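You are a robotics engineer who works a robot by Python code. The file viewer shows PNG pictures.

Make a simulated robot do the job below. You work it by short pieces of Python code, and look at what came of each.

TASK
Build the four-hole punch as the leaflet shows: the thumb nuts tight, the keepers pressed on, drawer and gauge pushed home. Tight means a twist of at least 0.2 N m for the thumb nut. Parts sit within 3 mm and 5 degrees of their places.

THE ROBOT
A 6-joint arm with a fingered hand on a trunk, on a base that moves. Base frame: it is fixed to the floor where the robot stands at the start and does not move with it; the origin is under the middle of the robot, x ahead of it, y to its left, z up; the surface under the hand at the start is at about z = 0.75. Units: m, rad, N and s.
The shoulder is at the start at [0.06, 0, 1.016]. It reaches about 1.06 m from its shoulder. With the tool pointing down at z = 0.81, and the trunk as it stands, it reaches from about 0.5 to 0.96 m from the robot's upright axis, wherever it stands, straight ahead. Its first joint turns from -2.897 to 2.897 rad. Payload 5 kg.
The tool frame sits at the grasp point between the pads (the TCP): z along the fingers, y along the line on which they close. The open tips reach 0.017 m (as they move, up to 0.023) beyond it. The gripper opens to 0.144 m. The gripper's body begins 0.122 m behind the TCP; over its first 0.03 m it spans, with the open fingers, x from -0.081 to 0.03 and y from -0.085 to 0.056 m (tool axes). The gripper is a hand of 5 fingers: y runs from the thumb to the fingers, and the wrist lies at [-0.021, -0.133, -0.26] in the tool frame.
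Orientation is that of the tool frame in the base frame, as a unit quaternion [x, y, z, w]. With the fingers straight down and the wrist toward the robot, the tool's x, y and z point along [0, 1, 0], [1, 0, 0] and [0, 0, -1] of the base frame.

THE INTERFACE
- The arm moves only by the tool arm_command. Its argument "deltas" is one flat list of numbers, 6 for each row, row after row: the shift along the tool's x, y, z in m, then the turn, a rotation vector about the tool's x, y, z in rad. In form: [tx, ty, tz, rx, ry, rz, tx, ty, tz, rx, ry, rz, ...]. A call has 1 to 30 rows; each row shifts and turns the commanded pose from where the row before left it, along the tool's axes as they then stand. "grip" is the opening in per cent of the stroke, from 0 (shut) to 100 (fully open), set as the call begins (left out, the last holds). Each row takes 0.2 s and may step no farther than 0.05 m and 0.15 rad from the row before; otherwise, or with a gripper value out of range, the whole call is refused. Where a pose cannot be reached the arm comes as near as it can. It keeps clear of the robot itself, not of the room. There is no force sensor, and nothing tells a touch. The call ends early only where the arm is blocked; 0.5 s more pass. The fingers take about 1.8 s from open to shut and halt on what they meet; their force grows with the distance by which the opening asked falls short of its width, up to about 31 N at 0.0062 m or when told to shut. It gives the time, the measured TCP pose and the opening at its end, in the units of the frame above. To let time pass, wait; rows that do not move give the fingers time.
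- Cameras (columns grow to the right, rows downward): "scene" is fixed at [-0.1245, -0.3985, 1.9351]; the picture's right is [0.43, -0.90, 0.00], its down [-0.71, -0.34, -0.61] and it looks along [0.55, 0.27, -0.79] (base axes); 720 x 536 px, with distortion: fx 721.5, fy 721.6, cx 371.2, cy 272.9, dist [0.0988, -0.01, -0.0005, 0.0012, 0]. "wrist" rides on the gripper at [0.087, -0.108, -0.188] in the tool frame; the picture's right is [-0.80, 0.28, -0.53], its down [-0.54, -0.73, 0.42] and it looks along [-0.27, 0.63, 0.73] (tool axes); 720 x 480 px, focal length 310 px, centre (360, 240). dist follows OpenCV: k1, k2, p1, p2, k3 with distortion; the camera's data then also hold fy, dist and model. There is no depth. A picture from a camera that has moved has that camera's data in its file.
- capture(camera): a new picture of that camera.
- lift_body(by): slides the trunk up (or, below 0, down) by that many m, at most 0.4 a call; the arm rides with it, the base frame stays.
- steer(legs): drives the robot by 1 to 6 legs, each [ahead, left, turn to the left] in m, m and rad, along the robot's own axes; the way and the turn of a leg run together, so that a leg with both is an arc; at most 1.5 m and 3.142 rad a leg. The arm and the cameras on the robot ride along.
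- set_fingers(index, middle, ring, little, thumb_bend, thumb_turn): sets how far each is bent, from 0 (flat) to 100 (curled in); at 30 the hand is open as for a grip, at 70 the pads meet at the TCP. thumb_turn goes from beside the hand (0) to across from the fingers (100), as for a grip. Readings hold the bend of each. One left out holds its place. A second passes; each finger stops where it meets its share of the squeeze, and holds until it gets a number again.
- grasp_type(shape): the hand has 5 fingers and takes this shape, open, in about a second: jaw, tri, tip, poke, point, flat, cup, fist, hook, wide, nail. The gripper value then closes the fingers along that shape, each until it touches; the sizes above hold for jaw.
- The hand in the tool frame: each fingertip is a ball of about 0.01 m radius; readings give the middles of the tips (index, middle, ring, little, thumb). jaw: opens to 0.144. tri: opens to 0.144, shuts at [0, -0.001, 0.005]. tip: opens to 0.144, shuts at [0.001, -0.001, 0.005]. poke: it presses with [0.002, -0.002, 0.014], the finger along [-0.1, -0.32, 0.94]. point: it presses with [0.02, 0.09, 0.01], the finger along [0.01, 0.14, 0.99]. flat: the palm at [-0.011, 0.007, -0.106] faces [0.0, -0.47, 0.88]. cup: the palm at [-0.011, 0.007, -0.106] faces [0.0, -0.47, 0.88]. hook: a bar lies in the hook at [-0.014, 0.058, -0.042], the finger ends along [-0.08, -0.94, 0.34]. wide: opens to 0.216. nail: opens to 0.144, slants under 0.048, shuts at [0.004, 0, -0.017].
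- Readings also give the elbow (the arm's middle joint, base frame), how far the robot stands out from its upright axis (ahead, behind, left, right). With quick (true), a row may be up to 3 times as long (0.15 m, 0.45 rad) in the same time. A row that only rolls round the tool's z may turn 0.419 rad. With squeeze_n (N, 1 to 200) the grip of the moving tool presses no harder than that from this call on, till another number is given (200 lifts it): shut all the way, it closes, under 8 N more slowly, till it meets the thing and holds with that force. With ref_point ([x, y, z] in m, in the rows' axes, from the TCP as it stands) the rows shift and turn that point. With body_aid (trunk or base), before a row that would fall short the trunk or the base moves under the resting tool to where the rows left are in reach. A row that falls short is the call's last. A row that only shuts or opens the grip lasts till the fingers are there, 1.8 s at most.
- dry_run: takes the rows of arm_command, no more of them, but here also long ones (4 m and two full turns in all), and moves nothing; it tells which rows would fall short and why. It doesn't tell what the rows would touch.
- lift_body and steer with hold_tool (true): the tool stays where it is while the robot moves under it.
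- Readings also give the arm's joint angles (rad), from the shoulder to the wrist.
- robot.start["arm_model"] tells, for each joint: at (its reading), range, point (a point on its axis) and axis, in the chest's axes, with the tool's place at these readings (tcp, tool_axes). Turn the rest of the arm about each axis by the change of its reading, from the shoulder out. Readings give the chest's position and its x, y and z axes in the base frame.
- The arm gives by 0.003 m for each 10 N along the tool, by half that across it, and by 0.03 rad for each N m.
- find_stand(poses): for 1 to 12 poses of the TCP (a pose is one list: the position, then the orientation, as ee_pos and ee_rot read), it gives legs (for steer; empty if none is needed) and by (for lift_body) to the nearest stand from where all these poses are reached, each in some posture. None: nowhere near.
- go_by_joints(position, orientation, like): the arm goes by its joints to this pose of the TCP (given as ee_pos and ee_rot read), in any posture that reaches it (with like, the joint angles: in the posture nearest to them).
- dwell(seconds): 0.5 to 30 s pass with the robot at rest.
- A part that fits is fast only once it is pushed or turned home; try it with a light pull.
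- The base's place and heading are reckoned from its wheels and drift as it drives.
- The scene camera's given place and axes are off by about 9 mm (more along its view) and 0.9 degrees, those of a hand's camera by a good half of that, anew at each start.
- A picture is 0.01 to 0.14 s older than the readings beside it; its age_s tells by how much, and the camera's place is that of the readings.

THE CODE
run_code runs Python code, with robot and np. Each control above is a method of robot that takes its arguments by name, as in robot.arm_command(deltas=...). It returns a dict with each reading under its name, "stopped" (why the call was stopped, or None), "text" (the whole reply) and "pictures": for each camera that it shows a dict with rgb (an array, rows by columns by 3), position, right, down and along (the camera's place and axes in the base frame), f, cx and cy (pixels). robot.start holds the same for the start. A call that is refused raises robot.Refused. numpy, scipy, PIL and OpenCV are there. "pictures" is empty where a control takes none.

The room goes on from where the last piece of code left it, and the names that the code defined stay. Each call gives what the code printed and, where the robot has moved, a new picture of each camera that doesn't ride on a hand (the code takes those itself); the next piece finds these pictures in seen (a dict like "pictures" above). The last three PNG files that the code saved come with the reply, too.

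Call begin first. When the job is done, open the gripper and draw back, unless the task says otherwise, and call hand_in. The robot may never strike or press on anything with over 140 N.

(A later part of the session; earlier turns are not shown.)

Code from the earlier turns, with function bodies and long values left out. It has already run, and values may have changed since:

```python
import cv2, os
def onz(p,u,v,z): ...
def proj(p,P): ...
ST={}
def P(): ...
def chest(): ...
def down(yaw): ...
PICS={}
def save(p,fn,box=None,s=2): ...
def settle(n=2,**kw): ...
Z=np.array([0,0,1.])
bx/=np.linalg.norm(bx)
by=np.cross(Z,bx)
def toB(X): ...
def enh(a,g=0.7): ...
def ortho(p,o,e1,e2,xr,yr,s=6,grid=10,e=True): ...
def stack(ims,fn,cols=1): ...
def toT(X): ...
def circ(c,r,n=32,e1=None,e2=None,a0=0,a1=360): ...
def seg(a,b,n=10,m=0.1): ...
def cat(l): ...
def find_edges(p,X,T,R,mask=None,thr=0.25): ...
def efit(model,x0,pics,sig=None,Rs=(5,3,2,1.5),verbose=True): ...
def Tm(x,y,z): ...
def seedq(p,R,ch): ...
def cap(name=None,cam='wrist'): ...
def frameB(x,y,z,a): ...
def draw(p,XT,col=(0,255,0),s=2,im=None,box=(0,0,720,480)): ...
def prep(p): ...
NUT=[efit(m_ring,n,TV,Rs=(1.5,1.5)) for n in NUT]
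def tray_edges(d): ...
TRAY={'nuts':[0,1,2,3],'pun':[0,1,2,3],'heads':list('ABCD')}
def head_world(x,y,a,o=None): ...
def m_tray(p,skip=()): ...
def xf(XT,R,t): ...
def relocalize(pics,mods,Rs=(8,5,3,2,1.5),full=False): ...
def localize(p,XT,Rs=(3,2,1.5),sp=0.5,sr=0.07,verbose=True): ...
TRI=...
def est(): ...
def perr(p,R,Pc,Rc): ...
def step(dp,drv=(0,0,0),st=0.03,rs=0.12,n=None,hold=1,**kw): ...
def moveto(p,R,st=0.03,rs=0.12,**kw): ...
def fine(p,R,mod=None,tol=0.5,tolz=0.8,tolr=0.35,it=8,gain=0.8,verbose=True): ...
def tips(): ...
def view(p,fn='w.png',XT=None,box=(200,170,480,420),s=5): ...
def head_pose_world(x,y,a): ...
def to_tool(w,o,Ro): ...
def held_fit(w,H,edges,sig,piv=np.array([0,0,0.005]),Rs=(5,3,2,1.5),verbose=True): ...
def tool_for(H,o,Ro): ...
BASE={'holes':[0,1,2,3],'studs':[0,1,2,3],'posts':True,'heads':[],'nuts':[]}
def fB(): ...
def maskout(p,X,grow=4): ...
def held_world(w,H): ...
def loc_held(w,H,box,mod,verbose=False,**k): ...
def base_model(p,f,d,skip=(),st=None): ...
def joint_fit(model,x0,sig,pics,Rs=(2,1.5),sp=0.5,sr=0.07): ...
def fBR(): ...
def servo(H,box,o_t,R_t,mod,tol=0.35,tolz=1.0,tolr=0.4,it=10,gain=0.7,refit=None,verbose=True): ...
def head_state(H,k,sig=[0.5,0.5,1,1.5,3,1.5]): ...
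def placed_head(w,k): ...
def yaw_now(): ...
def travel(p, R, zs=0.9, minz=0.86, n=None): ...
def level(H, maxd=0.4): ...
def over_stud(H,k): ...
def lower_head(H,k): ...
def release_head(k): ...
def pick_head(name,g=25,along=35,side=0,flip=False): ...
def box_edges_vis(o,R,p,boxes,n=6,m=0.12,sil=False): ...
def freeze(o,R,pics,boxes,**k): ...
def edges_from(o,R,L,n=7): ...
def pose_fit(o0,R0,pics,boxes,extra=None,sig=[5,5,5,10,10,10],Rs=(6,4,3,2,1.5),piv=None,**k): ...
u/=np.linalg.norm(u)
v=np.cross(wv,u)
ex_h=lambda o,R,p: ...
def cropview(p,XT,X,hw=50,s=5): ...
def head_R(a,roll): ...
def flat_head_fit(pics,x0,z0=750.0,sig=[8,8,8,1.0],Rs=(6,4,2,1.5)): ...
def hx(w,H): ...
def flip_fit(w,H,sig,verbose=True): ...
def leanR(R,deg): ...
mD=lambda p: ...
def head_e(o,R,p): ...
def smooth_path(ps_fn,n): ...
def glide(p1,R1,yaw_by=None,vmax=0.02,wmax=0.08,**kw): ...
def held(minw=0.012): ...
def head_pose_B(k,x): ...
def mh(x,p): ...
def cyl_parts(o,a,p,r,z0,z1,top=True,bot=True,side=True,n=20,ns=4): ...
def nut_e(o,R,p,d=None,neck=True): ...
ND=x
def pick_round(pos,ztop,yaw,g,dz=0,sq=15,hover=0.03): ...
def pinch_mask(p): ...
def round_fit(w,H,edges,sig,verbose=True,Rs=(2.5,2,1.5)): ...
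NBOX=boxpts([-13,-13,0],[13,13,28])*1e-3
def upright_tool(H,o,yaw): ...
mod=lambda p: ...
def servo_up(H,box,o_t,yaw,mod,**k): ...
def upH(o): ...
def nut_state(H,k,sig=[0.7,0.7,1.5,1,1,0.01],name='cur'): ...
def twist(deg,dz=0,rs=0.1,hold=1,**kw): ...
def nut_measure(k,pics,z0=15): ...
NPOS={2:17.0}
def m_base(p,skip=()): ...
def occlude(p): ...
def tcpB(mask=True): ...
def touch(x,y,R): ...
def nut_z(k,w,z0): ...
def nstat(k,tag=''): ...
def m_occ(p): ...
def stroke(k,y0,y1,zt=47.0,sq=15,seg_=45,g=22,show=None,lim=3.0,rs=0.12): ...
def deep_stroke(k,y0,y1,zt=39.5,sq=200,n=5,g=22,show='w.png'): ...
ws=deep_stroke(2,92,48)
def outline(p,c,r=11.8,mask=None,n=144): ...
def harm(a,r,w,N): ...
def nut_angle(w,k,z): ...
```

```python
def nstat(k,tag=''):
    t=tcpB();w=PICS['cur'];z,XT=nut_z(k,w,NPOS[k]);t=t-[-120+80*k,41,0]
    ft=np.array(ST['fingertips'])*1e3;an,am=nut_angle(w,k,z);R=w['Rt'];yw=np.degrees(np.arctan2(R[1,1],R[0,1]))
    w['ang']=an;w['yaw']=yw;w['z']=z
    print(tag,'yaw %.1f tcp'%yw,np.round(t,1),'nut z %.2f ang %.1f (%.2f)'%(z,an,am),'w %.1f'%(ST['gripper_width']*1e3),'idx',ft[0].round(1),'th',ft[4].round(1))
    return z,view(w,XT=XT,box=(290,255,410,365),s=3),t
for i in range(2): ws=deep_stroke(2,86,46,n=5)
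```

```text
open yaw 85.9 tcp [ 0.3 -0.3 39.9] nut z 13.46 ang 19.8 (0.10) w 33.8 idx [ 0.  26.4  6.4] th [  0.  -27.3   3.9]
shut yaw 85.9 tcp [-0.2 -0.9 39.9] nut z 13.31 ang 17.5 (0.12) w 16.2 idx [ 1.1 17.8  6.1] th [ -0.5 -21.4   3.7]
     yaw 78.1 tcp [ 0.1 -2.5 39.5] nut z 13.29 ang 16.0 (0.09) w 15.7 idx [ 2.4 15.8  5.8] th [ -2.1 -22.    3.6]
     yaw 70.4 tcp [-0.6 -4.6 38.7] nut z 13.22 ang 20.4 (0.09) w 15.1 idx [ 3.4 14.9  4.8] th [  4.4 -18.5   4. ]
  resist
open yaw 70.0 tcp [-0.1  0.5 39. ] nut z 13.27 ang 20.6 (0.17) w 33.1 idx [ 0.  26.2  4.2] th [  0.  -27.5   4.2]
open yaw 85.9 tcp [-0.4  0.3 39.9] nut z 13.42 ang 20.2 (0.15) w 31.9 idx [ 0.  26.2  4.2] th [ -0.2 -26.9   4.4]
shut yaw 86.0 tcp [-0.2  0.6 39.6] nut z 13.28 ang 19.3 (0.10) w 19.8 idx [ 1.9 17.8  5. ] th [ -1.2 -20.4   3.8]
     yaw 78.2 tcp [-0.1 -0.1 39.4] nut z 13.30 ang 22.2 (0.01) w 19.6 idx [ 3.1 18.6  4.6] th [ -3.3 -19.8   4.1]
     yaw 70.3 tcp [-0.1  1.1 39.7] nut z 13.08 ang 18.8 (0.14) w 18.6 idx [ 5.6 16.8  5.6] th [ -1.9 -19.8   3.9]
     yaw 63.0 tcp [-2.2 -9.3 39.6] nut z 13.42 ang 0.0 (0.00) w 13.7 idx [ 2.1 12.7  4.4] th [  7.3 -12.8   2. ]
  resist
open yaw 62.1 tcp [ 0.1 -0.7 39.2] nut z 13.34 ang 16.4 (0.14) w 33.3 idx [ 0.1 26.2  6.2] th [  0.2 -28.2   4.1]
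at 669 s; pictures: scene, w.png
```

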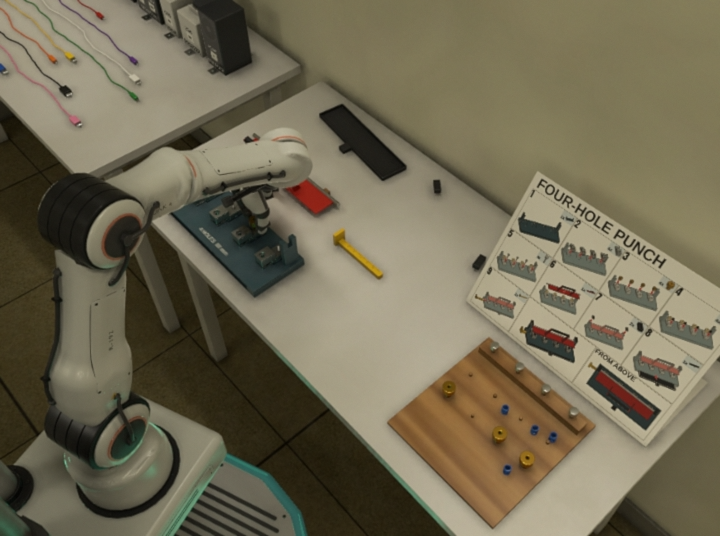

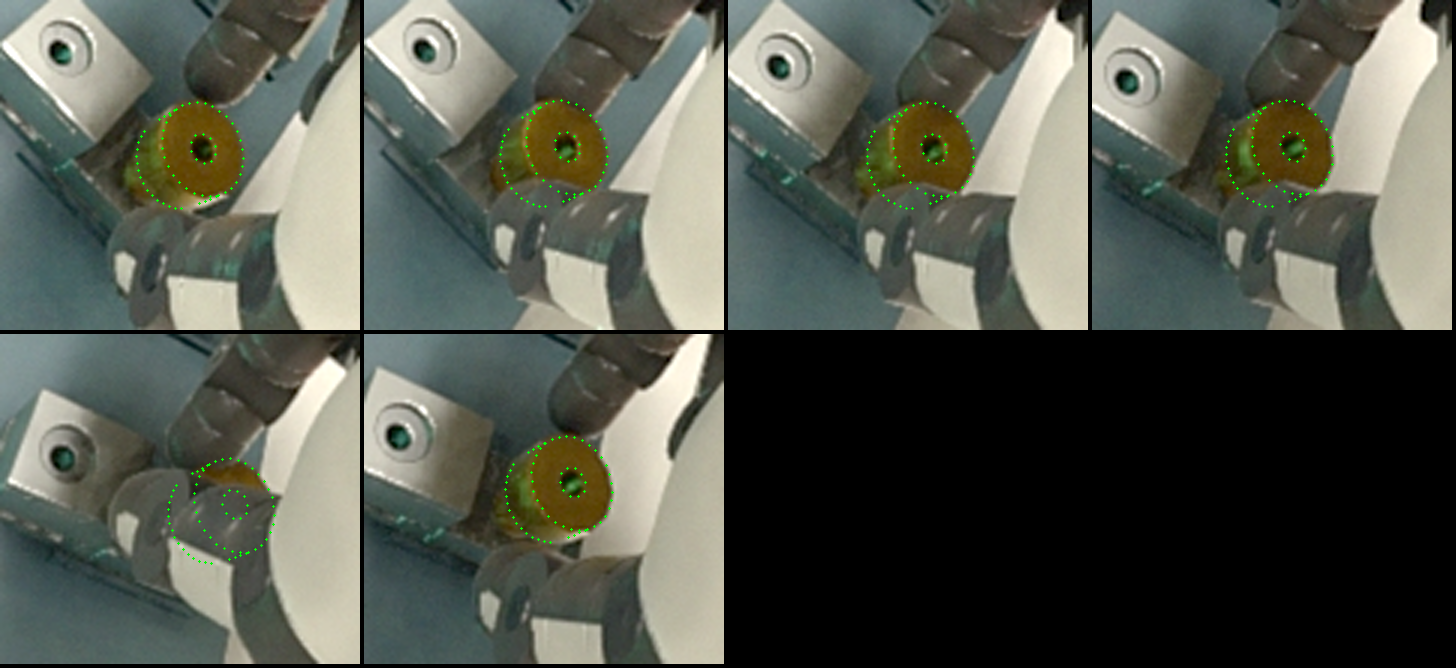

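```python
def vyaw():
    t=tcpB();R=PICS['cur']['Rt'];return np.degrees(np.arctan2(R[1,1],R[0,1])),t
def lagtest(k,y0,zt,sq,steps=8,d=-3,grip=True,R0=None,g=22,lim=2.5):
    c=fB()(-120+80*k,41,zt);settle(1,grip=g)
    fine(c,down(y0) if R0 is None else R0,m_occ,tol=0.5,tolz=0.5,tolr=0.5,it=8,verbose=False)
    ya,t0=vyaw();a0=nut_angle(PICS['cur'],k,NPOS[k])[0]
    if grip: settle(1,grip=0,squeeze_n=sq);settle(1)
    out=[];i=0
    for i in range(steps+1):
        if i: twist(d,hold=2)
        y,t=vyaw();ft=np.array(ST['fingertips'])*1e3;out.append(y-(ya+d*i))
        print('  %3d lag %.2f'%(d*i,out[-1]),np.round(t-t0,1),'idx %.1f th %.1f'%(ft[0,0],ft[4,0]),'w %.1f'%(ST['gripper_width']*1e3))
        if np.linalg.norm(t-t0)>lim and grip: break
    settle(1,grip=g);settle(1);y2,t=vyaw();a1=nut_angle(PICS['cur'],k,NPOS[k])[0]
    print('  open lag %.2f'%(y2-(ya+d*i)),np.round(t-t0,1),'nut ang %.1f -> %.1f'%(a0,a1))
NPOS[2]=13.3
lagtest(2,84,39.5,200,grip=False,steps=6)
lagtest(2,84,39.5,200)
lagtest(2,84,39.5,15)
```

```text
0 lag -0.00 [-0. -0. -0.] idx 0.1 th 0.1 w 32.2
   -3 lag 0.04 [-0.4  0.7  0.5] idx 0.1 th 0.1 w 32.2
   -6 lag -0.00 [-0.6  0.8  0.3] idx 0.1 th 0.1 w 32.2
   -9 lag 0.00 [-0.9  0.2  0.4] idx 0.1 th 0.1 w 32.2
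  -12 lag -0.07 [ 0.  -0.4  0.2] idx 0.1 th 0.1 w 32.2
  -15 lag -0.08 [-0.5  0.5 -0.2] idx 0.1 th 0.1 w 32.2
  -18 lag -0.08 [-0.4  0.6 -0.1] idx 0.1 th 0.1 w 32.2
  open lag -0.03 [-0.4  0.5  0. ] nut ang 20.4 -> 16.5
    0 lag 0.26 [-1.4 -0.3 -1.5] idx 1.1 th -1.3 w 18.9
   -3 lag 0.47 [-0.1 -0.6 -0.8] idx 1.3 th -1.3 w 18.5
   -6 lag 0.76 [-0.6 -0.7 -0.9] idx 1.3 th -1.3 w 18.1
   -9 lag 0.54 [-0.4 -1.1 -0.8] idx 0.7 th -1.3 w 18.1
  -12 lag 0.03 [-0.6  2.5 -1. ] idx 0.7 th 0.8 w 18.1
  open lag -0.01 [-0.4  0.1 -1.8] nut ang 20.5 -> 19.4
    0 lag 0.09 [-0.7 -0.6  0.1] idx 1.4 th -0.2 w 18.6
   -3 lag 0.50 [-0.6 -1.  -0.1] idx 1.4 th -0.3 w 18.4
   -6 lag 0.24 [-0.4 -1.2 -0.1] idx 1.4 th -0.3 w 18.3
   -9 lag 0.41 [-0.6 -1.  -0.2] idx 1.4 th -0.3 w 18.3
  -12 lag 0.36 [-0.7 -1.3  0. ] idx 1.4 th -1.5 w 18.0
  -15 lag 0.50 [-0.7 -2.2 -0. ] idx 1.4 th 1.9 w 17.2
  -18 lag 0.44 [-0.8 -2.2 -0.1] idx 1.4 th 1.9 w 17.1
  -21 lag 0.30 [-0.7 -1.9 -0.1] idx 1.4 th 0.2 w 17.0
  -24 lag 0.32 [-0.6 -1.2 -0. ] idx 1.4 th 0.2 w 17.0
  open lag 0.26 [ 0.3 -0.9  0. ] nut ang 16.8 -> 17.5
at 701 s; pictures: scene
```

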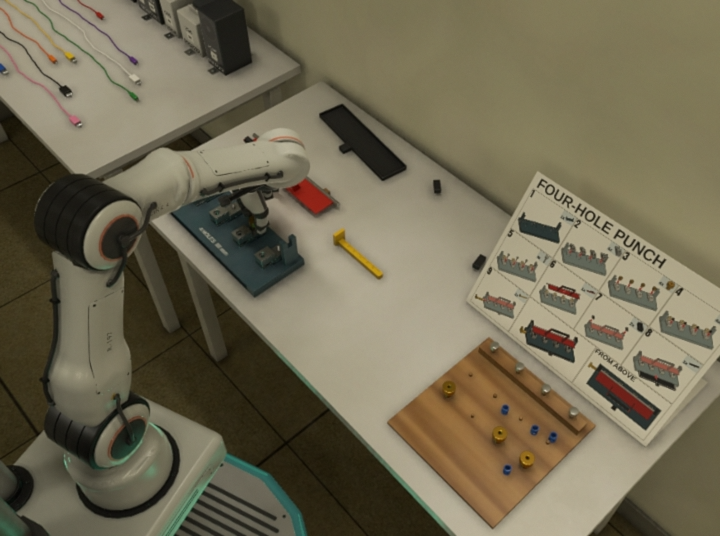

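```python
def fetch_nut(j,yaw=5,dz=2.0):
    on=Tm(*NUT[j][:2],757.8)
    w0=pick_round(on,0.7858,yaw,23,dz=dz,sq=12);TRAY['nuts'].remove(j)
    Hb=to_tool(w0,on,np.eye(3));Hb=upH(Hb[0]);Hb2,_=round_fit(w0,Hb,nut_e,[1,1,0.1,.2,.2,0.01],verbose=False)
    step([0,0,0.015],st=0.003,hold=2);held();w2=cap('g2')
    H,XT=round_fit(w2,Hb,nut_e,[1,1,0.1,.2,.2,0.01],verbose=False);print('before',Hb[0]*1e3,Hb2[0]*1e3,'after',H[0]*1e3,ST['gripper_width'])
    view(w2,'a.png',XT=XT,box=(300,250,410,360),s=5)
    return upH(H[0]-(Hb2[0]-Hb[0])*0.5)
def seat_nut(H,k,yaw):
    xk=-120+80*k;mod=lambda p:m_occ(p)
    pt,Rt_=upright_tool(H,fB()(xk,41,40),yaw)
    p0,R0=est();glide(np.r_[p0[:2],0.88],R0);held()
    glide(np.r_[pt[:2],0.88],Rt_,vmax=0.04);held()
    glide(pt,Rt_,vmax=0.012);held()
    BASE['studs'].remove(k)
    servo_up(H,NBOX,fB()(xk,41,29.5),yaw,mod)
    zc=None;ims=[]
    for zt in(26.5,24,21.5,19,17.5,15.5):
        w=PICS['cur'];o,_=held_world(w,H);d=fB()(xk,41,zt)-o;d[:2]*=0.6
        step(d,st=0.003);w,H2,XT=nut_state(H,k);ims.append(view(w,XT=XT,box=(290,260,400,360),s=4))
        o,_=held_world(w,H2);z=toB(o)[2]
        if z>zt+2.2 and zt>18: print('caught?');stack(ims,'w.png',3);return False
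    stack(ims,'w.png',3);NPOS[k]=17.0;return True
step([0,0,0.04],st=0.02)
H=fetch_nut(2);ok=seat_nut(H,1,70)
```

```text
travel n 17 ikerr 0.0000 dq 0.10 minq5 1.19 leaf 0.147 [-0.7 -2.  -4.4]
fine 4 err [-0.83 -0.36  0.81] [-0.07  0.12 -0.21] vis-est [-1.9 -1.6  0.1] t 711.4
fine 5 err [-0.06 -0.77 -0.33] [-0.18  0.02 -0.18] vis-est [-1.5 -1.5  0.3] t 715.7
before [ 0.8562  0.1478 29.667 ] [ 0.6656  0.6244 29.6565] after [ 0.5251 -0.0328 29.6647] 0.0193
Traceback (most recent call last):
  File "code82", line 26, in <module>
    H=fetch_nut(2);ok=seat_nut(H,1,70)
                      ~~~~~~~~^^^^^^^^
  File "code82", line 13, in seat_nut
    p0,R0=est();glide(np.r_[p0[:2],0.88],R0);held()
                                             ~~~~^^
  File "code62", line 17, in held
    assert ST['gripper_width']>minw,('lost',ST['gripper_width'])
           ^^^^^^^^^^^^^^^^^^^^^^^^
AssertionError: ('lost', 0.0)
at 722 s; pictures: scene, a.png
```

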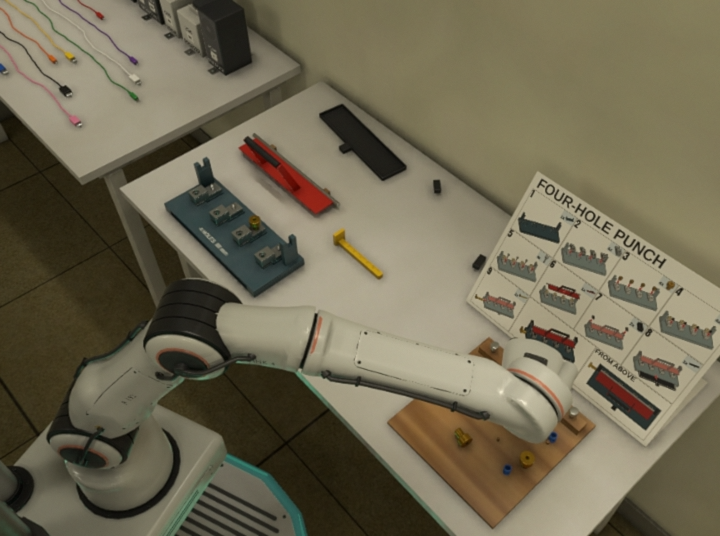

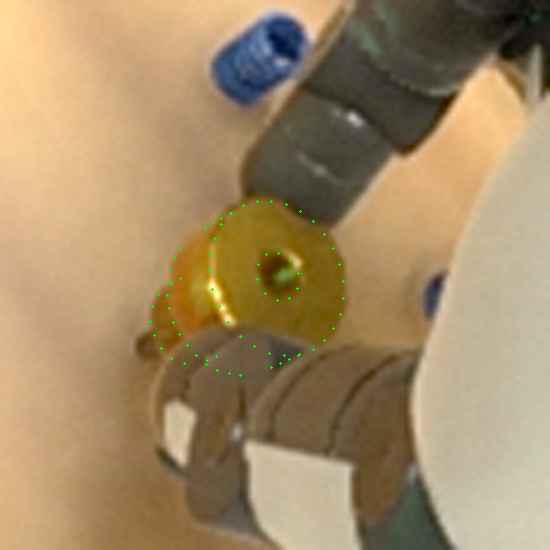

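```python
settle(1,grip=23)
vs=[]
for i,(x,y,yaw) in enumerate([(50,-20,-21),(-10,0,30),(10,-40,-70)]):
    glide(Tm(x,y,850),down(yaw),vmax=0.04,wmax=0.1);settle(1);w=cap('e%d'%i);localize(w,m_tray(w));vs.append(w)
stack([ortho(w,Tm(0,0,768),bx,by,(-90,30),(-100,20),5) for w in vs],'a.png',2);save(vs[0],'w.png')
```

```text
[-1.33 -1.29 -0.06  0.04  0.09 -0.08] sd [0.09 0.12 0.12 0.05 0.04 0.03] n 231 med 0.20
[-1.09 -1.44 -0.3   0.    0.03 -0.2 ] sd [0.1  0.13 0.14 0.05 0.06 0.04] n 123 med 0.30
[-1.62 -0.29 -0.03 -0.02  0.07 -0.13] sd [0.09 0.1  0.12 0.04 0.05 0.03] n 240 med 0.18
at 735 s; pictures: scene, a.png, w.png
```

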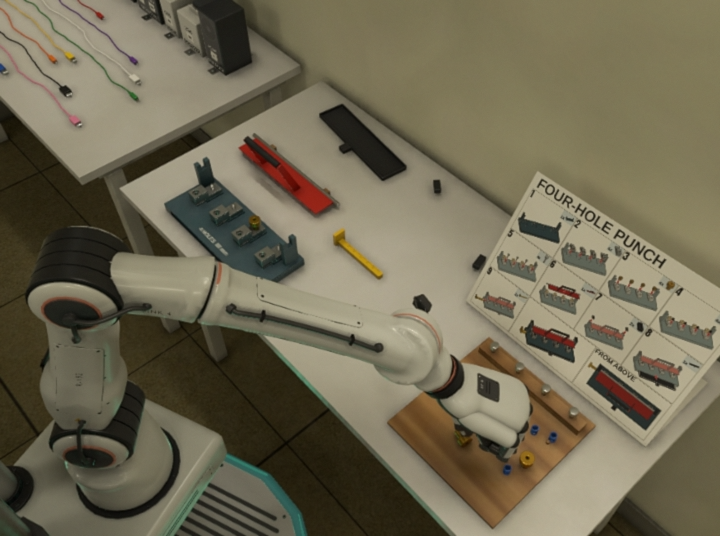

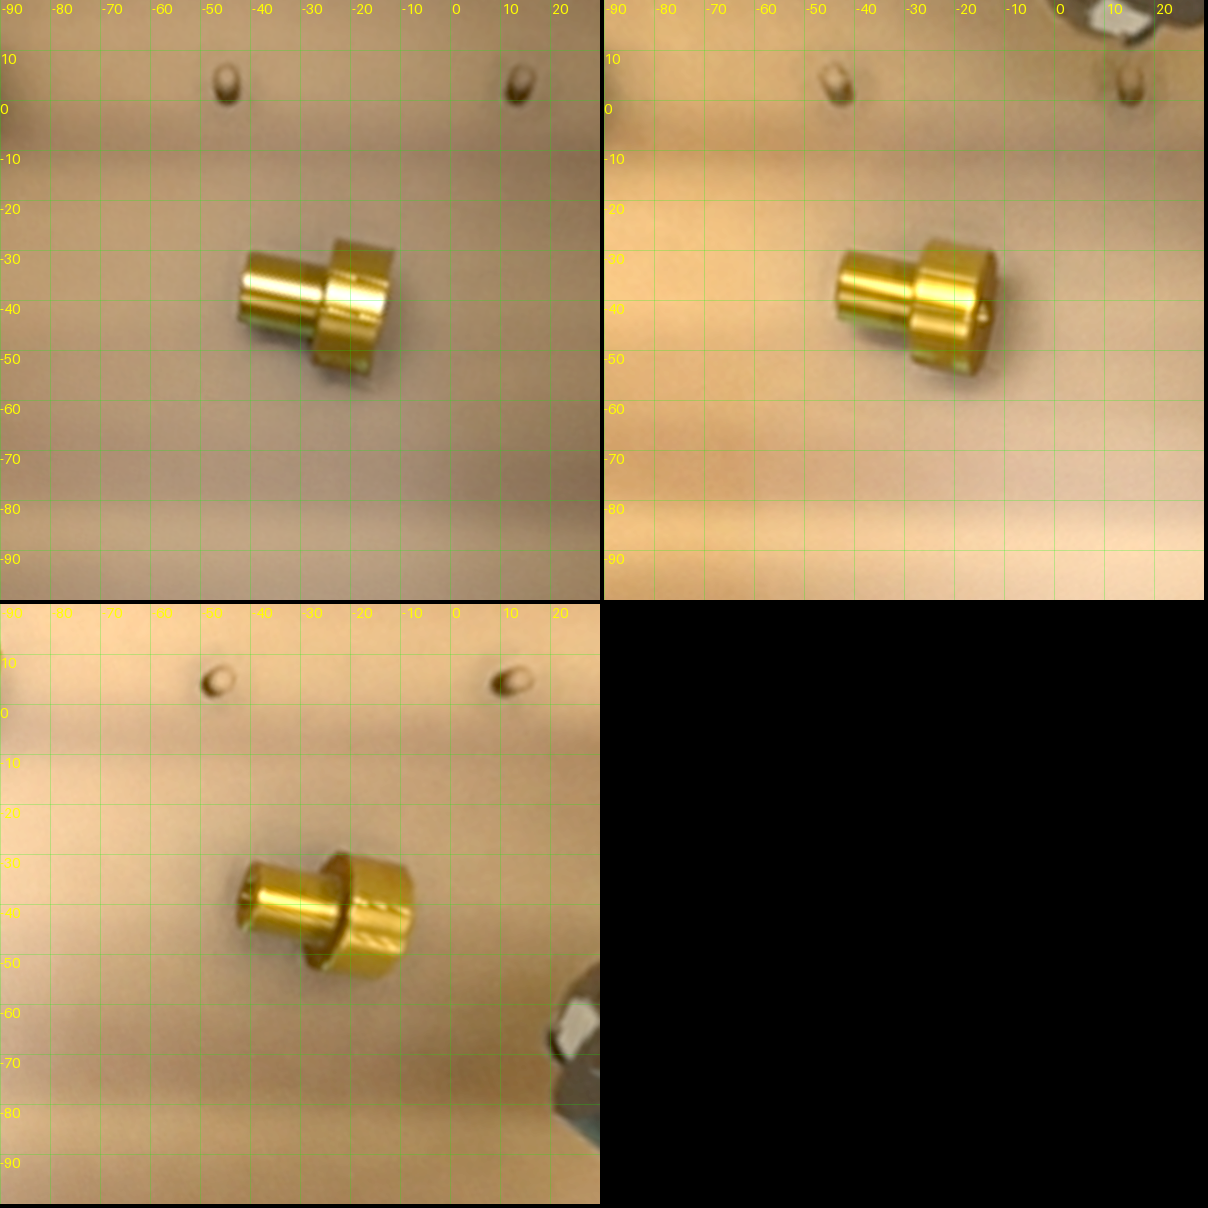

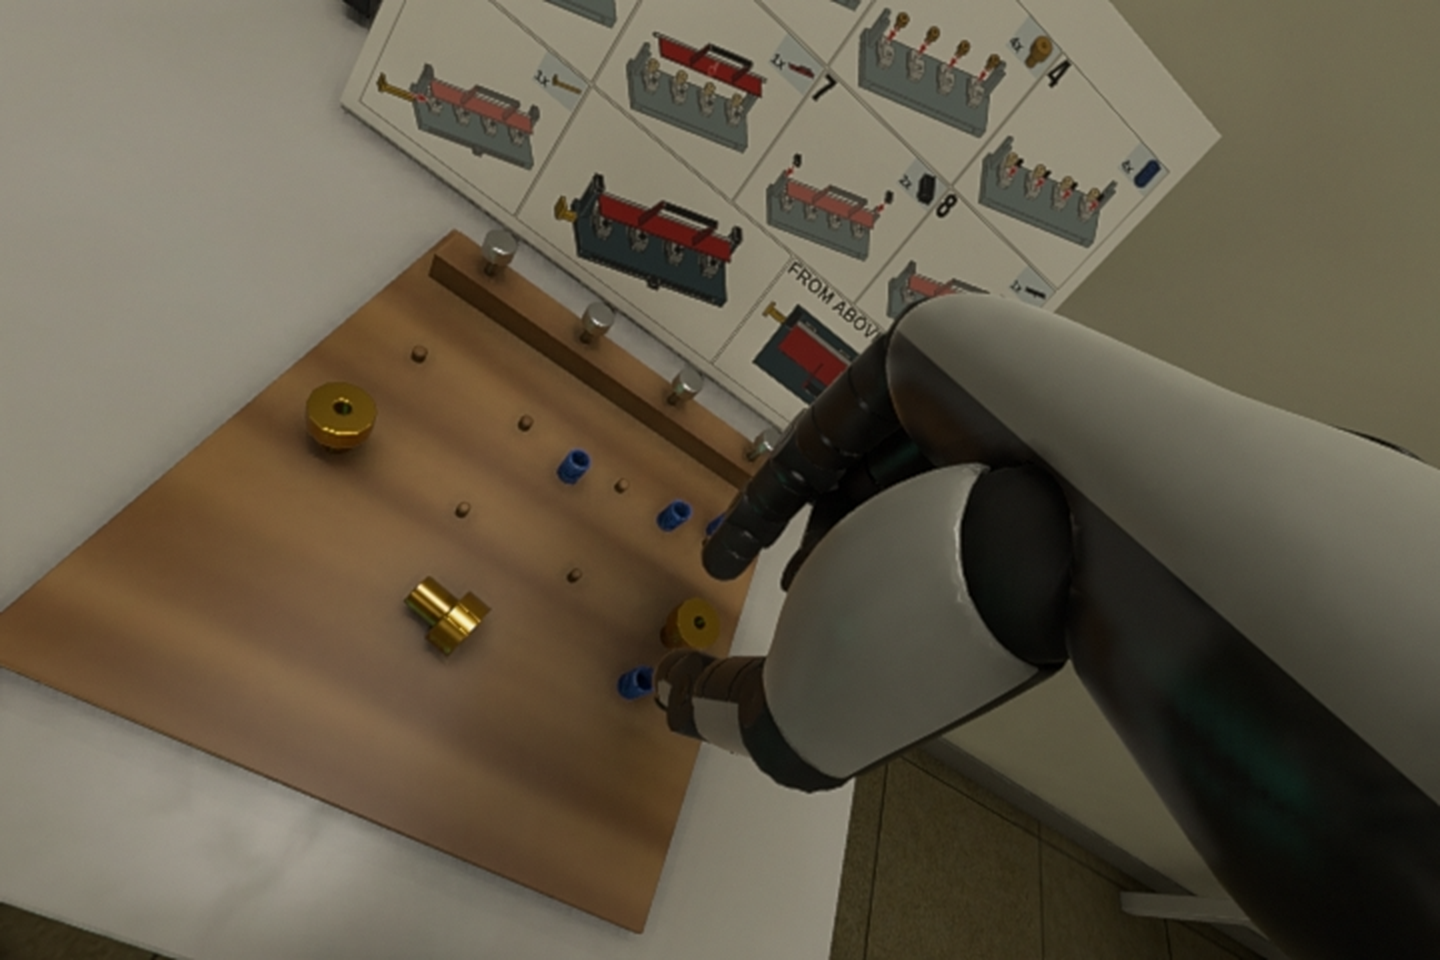

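```python
def cyl_any(o,a,p,r,z0,z1,caps=(True,True),n=10,ns=5):
    c=p['position']-(o+a*(z0+z1)*0.5e-3);h=c@a;e1=c-a*h;d=np.linalg.norm(e1);e1/=d;e2=np.cross(a,e1);r_=r*1e-3;ph=np.arccos(min(r_/d,0.99));L=[]
    for s in(-1,1):
        q=o+r_*(np.cos(ph)*e1+s*np.sin(ph)*e2);L.append(seg(q+a*z0*1e-3,q+a*z1*1e-3,ns,0.2))
    for z,on in zip((z0,z1),caps):
        if on: L.append(circ(o+a*z*1e-3,r_,n,e1,e2,-65,80))
    return L
def lying(x):
    a=(np.cos(np.radians(x[3]))*bx+np.sin(np.radians(x[3]))*by)*np.cos(np.radians(x[4]))+Z*np.sin(np.radians(x[4]));return Tm(*x[:3])-a*0.022,a
def m_ly(x,p):
    o,a=lying(x);return cat(cyl_any(o,a,p,x[6],x[5],28)+cyl_any(o,a,p,x[7],0,10,caps=(True,False)))
xl=efit(m_ly,[-19.5,-41,769.6,-11,0,16,11.8,7],['e0','e1','e2'],sig=[3,3,2,5,3,1,.3,.5],Rs=(3,2,1.5))
on,an=lying(xl)
def lean_grasp(on,an,alpha,sgn=1,ax=21.5,up=1.0):
    ah=an*[1,1,0];ah/=np.linalg.norm(ah);z=-(Z*np.cos(np.radians(alpha))+ah*np.sin(np.radians(alpha)));y=sgn*np.cross(ah,Z)
    R=np.stack([np.cross(y,z),y,z],1);c=on+an*ax*1e-3+Z*up*1e-3;return c-z*0.005,R
for sgn,al in[(1,45),(1,40),(-1,35)]:
    pg,Rg=lean_grasp(on,an,al,sgn);print(sgn,al,'x.a %.2f'%(Rg[:,0]@an),seedq(pg,Rg,chest()))
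for l in(45,50):
    R=leanR(down(-111.3),l);print(l,seedq(fB()(-40,41,40),R,chest()),seedq(fB()(-40,41,90),R,chest()))
stack([cropview(PICS[n],m_ly(xl,PICS[n]),on+an*0.014,40,6) for n in('e0','e1','e2')],'a.png',3)
```

```text
[-19.69 -42.06 771.19 -12.27  -0.01  16.23  11.56   6.03] sd [0.09 0.09 0.22 0.31 0.66 0.11 0.08 0.07] n 149 med 0.22
1 45 x.a 0.71 (array([ 1.1792,  0.9863,  0.    ,  0.9065, -1.1111,  2.8623,  1.0197]), np.float64(0.05470952696976091))
1 40 x.a 0.77 (array([ 1.1572,  0.983 ,  0.    ,  0.885 , -1.1523,  2.8623,  1.0644]), np.float64(0.04371043248082935))
-1 35 x.a -0.82 (array([ 1.427 ,  0.5684,  0.    ,  1.6502,  0.6336,  1.3083, -1.5566]), np.float64(2.392580818951914e-14))
45 (array([-0.6823,  0.5075,  0.    ,  1.7367, -1.4385,  1.693 ,  2.7994]), np.float64(3.299186982566555e-08)) (array([-0.6824,  0.4367,  0.    ,  1.7059, -1.4647,  1.7757,  2.6814]), np.float64(4.876655728179787e-11))
50 (array([-0.7047,  0.5205,  0.    ,  1.7687, -1.5025,  1.698 ,  2.9078]), np.float64(6.419139315338293e-08)) (array([-0.7047,  0.4443,  0.    ,  1.7441, -1.5252,  1.7732,  2.7901]), np.float64(5.8835773506430016e-08))
at 735 s; pictures: a.png
```

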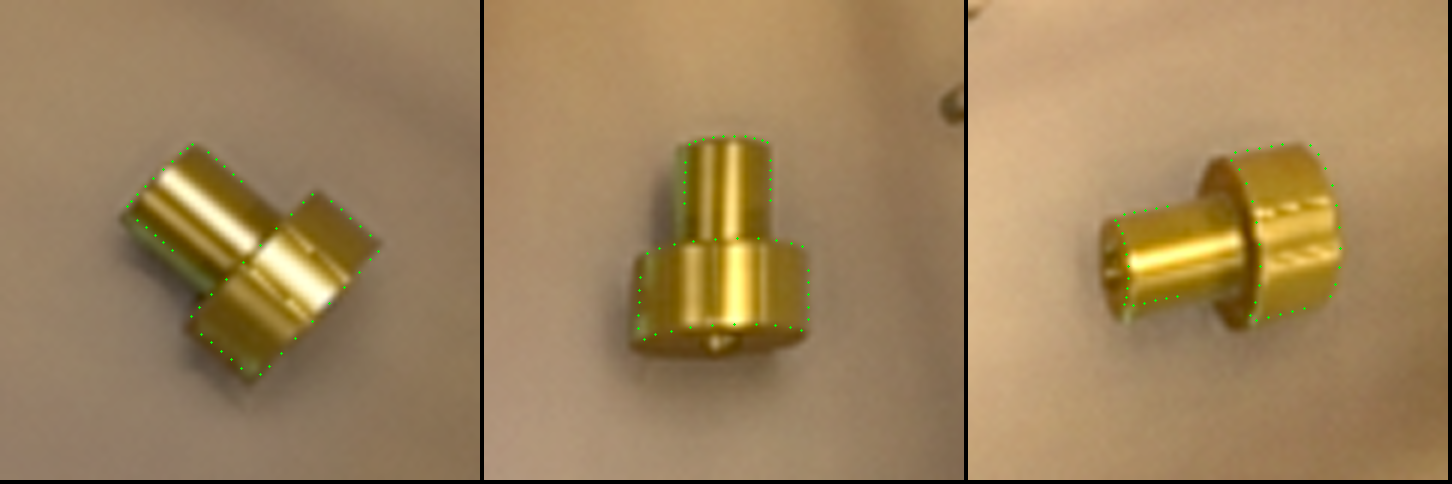

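```python
ND=np.array([11.7,16.0,28,6.7,3.55])
on[2]-=0.0012
yawn=np.degrees(np.arctan2(an[1],an[0]))+90
Rg=down(yawn);pg=on+an*0.0215;pg[2]=0.7578+0.0185;print(yawn,toT(pg))
settle(1,grip=23);glide(pg+[0,0,0.03],Rg);fine(pg+[0,0,0.03],Rg,m_tray,tol=0.7,it=4)
step([0,0,-0.028],st=0.01);fine(pg,Rg,m_tray,tol=0.5,tolz=0.6,it=5)
w0=PICS['cur'];settle(1,grip=0,squeeze_n=12);settle(2);print(ST['gripper_width'],tips())
w1=cap();step([0,0,0.008],st=0.003,hold=2);held();w2=cap()
stack([view(x,box=(300,250,410,360),s=5) for x in(w0,w1,w2)],'w.png',3)
```

```text
-33.56960908702777 [-20.1786 -41.953  776.3   ]
fine 1 err [ 0.08 -0.01  0.34] [-0.11 -0.17  0.12] vis-est [-1.3 -0.9 -0.4] t 738.6
fine 1 err [ 0.31 -0.13  0.13] [ 0.11 -0.15  0.11] vis-est [-1.1 -0.8  0.1] t 740.6
0.0185 [[0.8, 17.3, 5.3], [-11.9, -3.4, -81.8], [-0.2, -21.6, 3.9]]
at 744 s; pictures: scene, w.png
```

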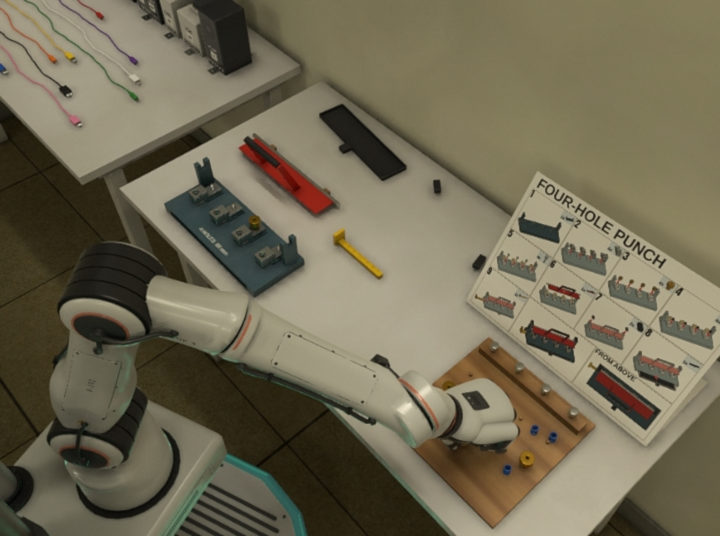

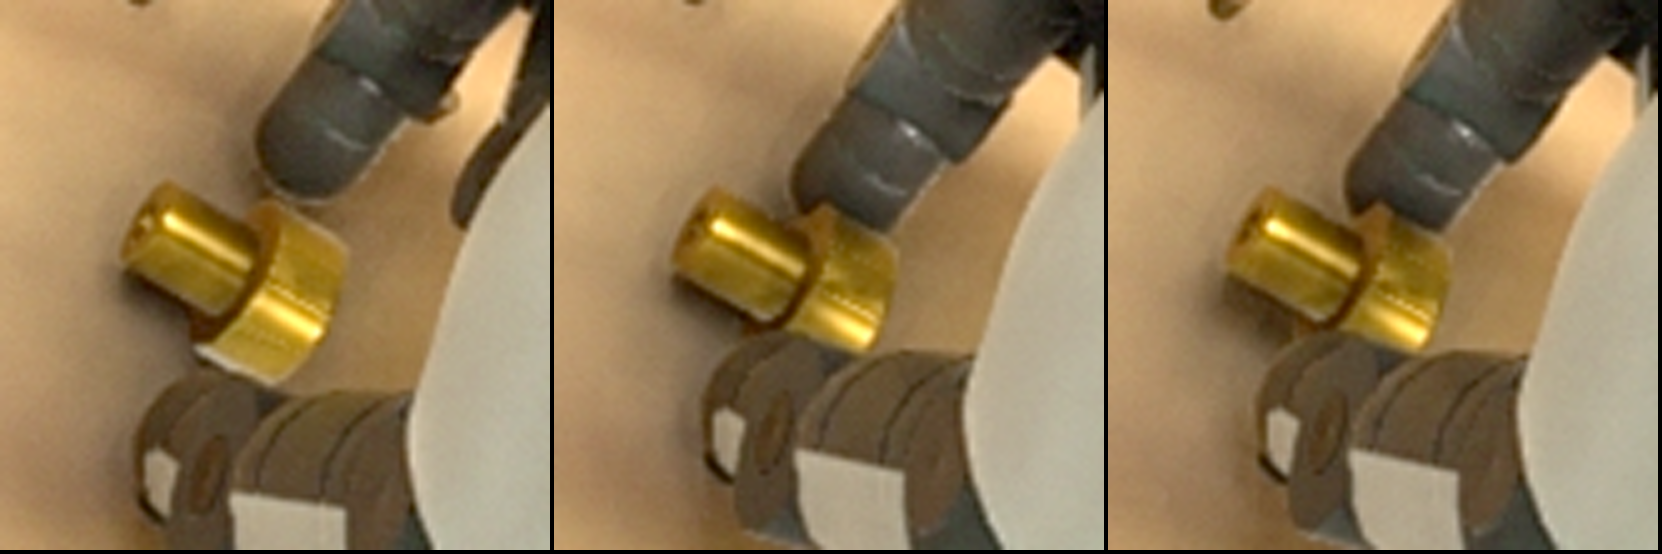

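```python
glide(Tm(-40,-58,785),Rg,vmax=0.015);held()
glide(Tm(-260,-50,785),Rg,vmax=0.02);held()
glide(Tm(-270,-10,780),down(72),wmax=0.05);held()
fine(Tm(-270,-10,771),down(72),None,tol=2,tolz=0.5,it=4);z0=est()[0][2]*1e3
for i in range(7):
    step([0,0,-0.001]);z=est()[0][2]*1e3;print('%.1f/%.1f'%(z0-i-1,z),end='  ')
    if z-(z0-i-1)>1.4: break
step([0,0,0.001]);settle(1,grip=24);step([0,0,0.05],st=0.012)
vs=[]
for i,(x,y,yaw) in enumerate([(-250,10,40),(-220,20,-30),(-230,-50,-100)]):
    glide(Tm(x,y,830),down(yaw),vmax=0.04,wmax=0.08);settle(1);w=cap('e%d'%i);vs.append(w)
xl=efit(m_ly,[-270,-10,760.5,93,0,16.2,11.7,6.5],vs,sig=[3,3,2,5,0.5,.1,.1,.1],Rs=(4,3,2,1.5))
on,an=lying(xl)
stack([cropview(PICS[n],m_ly(xl,PICS[n]),on+an*0.014,40,6) for n in('e0','e1','e2')],'a.png',3)
pg,Rg=lean_grasp(on,an,45,1);print(seedq(pg,Rg,chest()))
```

```text
fine 3 err [-0.8  -0.88 -0.13] [-0.14  0.17 -0.11] vis-est [0. 0. 0.] t 763.8
769.9/769.6  768.9/769.5  767.9/768.9  766.9/768.4  [-270.29  -10.05  762.51   94.53    0.39   16.16   11.83    6.6 ] sd [0.07 0.07 0.17 0.28 0.41 0.07 0.06 0.06] n 150 med 0.23
(array([ 0.3204,  0.7665,  0.    ,  1.348 , -1.4395,  2.1789,  0.6432]), np.float64(1.457411023252827e-09))
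at 784 s; pictures: scene, a.png
```

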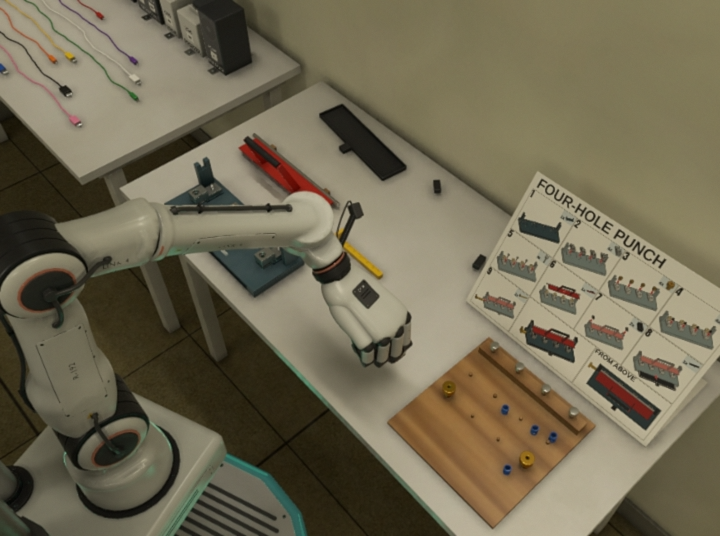

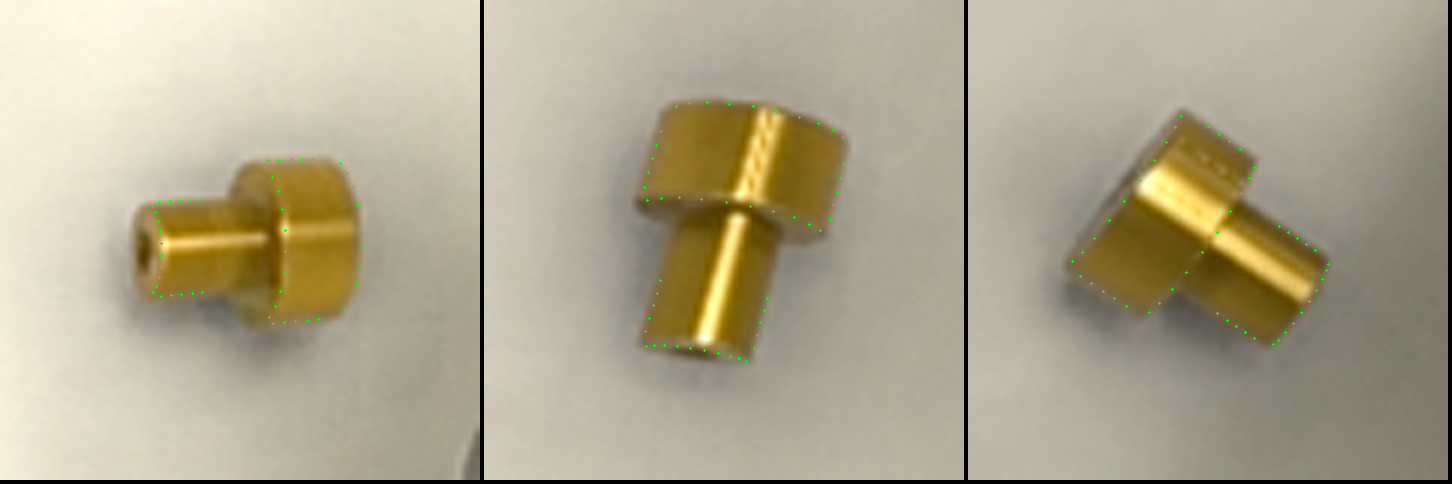

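```python
an=an*[1,1,0];an/=np.linalg.norm(an);on=Tm(xl[0],xl[1],762.3)-an*0.022
pg,Rg=lean_grasp(on,an,45,1,ax=21.5,up=1.3)
Rn=np.stack([Z,np.cross(an,Z),an],1)
def m_n(p): return cat(cyl_any(on,an,p,11.8,16.2,28)+cyl_any(on,an,p,6.6,0,10,caps=(True,False)))
settle(1,grip=23)
glide(pg+[0,0,0.035],Rg,wmax=0.08);fine(pg+[0,0,0.028],Rg,m_n,tol=0.7,it=4)
step([0,0,-0.026],st=0.01);fine(pg,Rg,None,tol=0.5,tolz=0.6,it=5)
w0=cap('g0');settle(1,grip=0,squeeze_n=15);settle(2);print(ST['gripper_width'],tips())
H0=to_tool(w0,on,Rn)
w1=cap();step([0,0,0.01],st=0.003,hold=2);held();w2=cap()
stack([view(x,XT=nut_e(*held_world(x,H0),x),box=(300,250,410,360),s=5) for x in(w0,w1,w2)],'w.png',3)
```

```text
fine 3 err [ 0.22 -0.13  0.48] [0.14 0.   0.28] vis-est [ 0.1 -0.6 -0. ] t 789.7
fine 4 err [-0.06 -0.66 -0.33] [-0.13  0.17  0.27] vis-est [0. 0. 0.] t 793.0
0.017 [[2.4, 18.2, 6.1], [-11.9, -4.0, -83.4], [0.4, -19.9, 3.7]]
at 797 s; pictures: scene, w.png
```

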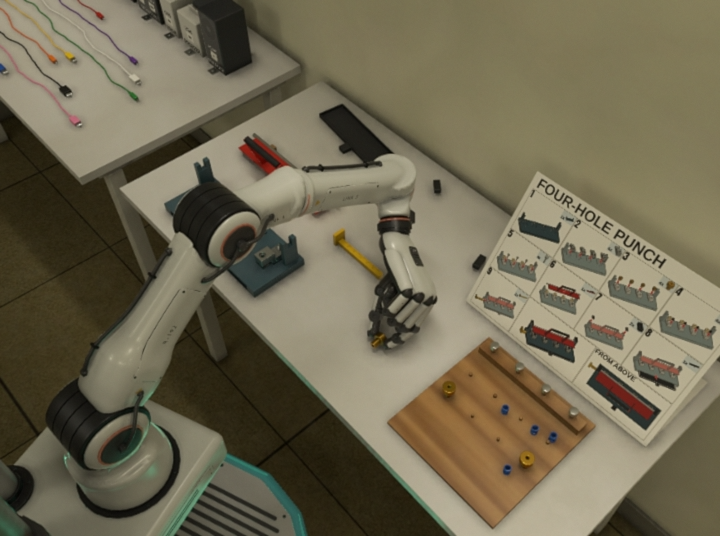

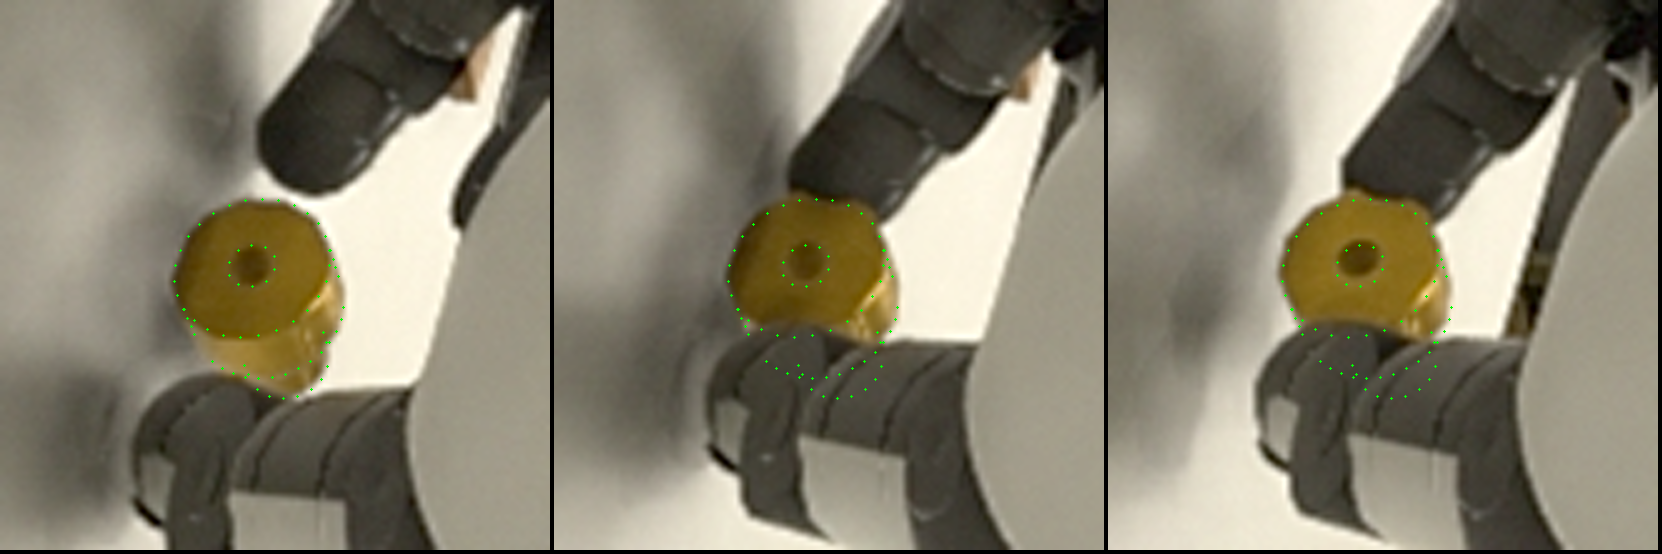

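```python
Hb,_=round_fit(w0,H0,nut_e,[1,1,1,.5,.5,.5]);H,XT=round_fit(w2,H0,nut_e,[1,1,1,.5,.5,.5])
H=(H0[0]+(H[0]-Hb[0]),H0[1])
Rt_=leanR(down(-111.3),45);print(Rt_@H[1][:,2])
p0,R0=est();glide(p0+[0,0,0.015],R0,vmax=0.008);held()
glide(p0+[0,0,0.04],Rt_,wmax=0.06);held()
w=cap('g3');H2,XT=round_fit(w,H,nut_e,[1,1,1,2,2,2]);print(ST['gripper_width'])
sc=cap(cam='scene');u,v=proj(sc,P())[0].astype(int)
stack([view(w,XT=XT,box=(300,250,410,360),s=6),cv2.resize(enh(sc['rgb'][v-40:v+40,u-40:u+40]),None,fx=8,fy=8,interpolation=cv2.INTER_CUBIC)],'w.png',2)
```

```text
[ 0.46 -0.69 -1.04 -0.28 -0.08 -0.28] sd [0.3  0.39 0.65 0.48 0.45 0.48] n 50 med 0.33
[ 1.09  0.61 -1.24  0.03  0.07  0.03] sd [0.32 0.46 0.74 0.49 0.48 0.49] n 37 med 0.44
[-0.0036 -0.0032  1.    ]
Traceback (most recent call last):
  File "code88", line 6, in <module>
    glide(p0+[0,0,0.04],Rt_,wmax=0.06);held()
    ~~~~~^^^^^^^^^^^^^^^^^^^^^^^^^^^^^
  File "code62", line 14, in glide
    assert e<1e-3 and dq<0.4,('glide',e,dq)
           ^^^^^^^^^^^^^^^^^
AssertionError: ('glide', np.float64(0.005039933714877086), np.float64(0.09259106567105357))
at 798 s; pictures: scene
```

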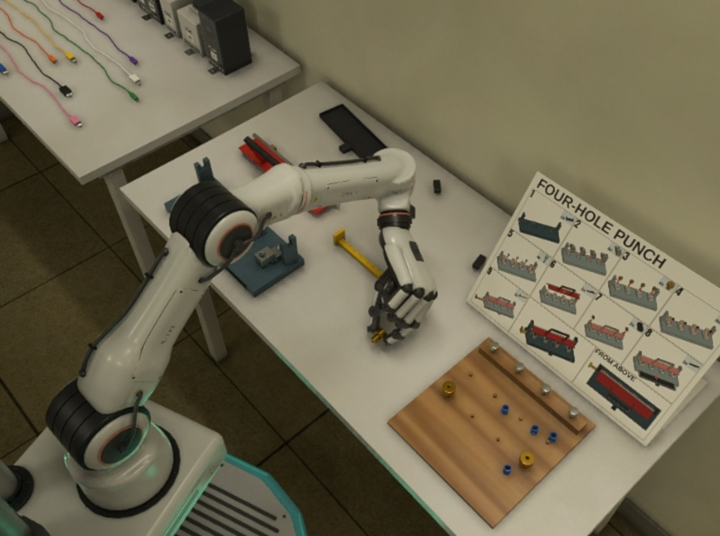

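```python
p0,R0=est();R1=leanR(down(-111.3),25)
glide(p0+[0,0,0.02],R1,wmax=0.06);held()
w=cap('g3');H2,XT=round_fit(w,H,nut_e,[1,1,1,2,2,2]);print(ST['gripper_width'])
glide(np.r_[p0[:2],0.875],R1,vmax=0.012);held()
pt,Rt_=tool_for(H,fB()(-40,41,42),Rt_@H[1]);print(toB(pt))
X=pt+TRI@Rt_.T;print(toB(X[X[:,2].argmin()]))
glide(fB()(-40,30,105),R1,vmax=0.025);held()
glide(fB()(-40,38,95),Rt_,wmax=0.06);held()
glide(pt,Rt_,vmax=0.008);held()
w=cap('cur');loc_held(w,H,NBOX,m_occ,True);H2,XT=round_fit(w,H,nut_e,[1,1,1,2,2,2])
save(draw(w,cat([XT,m_base(w)])),'w.png',s=1)
```

```text
[ 0.58 -0.52  0.54  0.34  0.19  0.25] sd [0.3  0.43 0.73 1.77 1.16 1.76] n 37 med 0.33
0.0153
[-40.129   35.7846  66.5459]
[ 4.8715 30.131  36.8474]
[ 0.28 -0.92 -0.52  0.01  0.04 -0.06] sd [0.07 0.05 0.14 0.04 0.06 0.03] n 171 med 0.15
[ 0.56 -0.31  0.28  0.42  0.23  0.34] sd [0.3  0.44 0.76 1.73 1.21 1.73] n 36 med 0.39
at 819 s; pictures: scene, w.png
```

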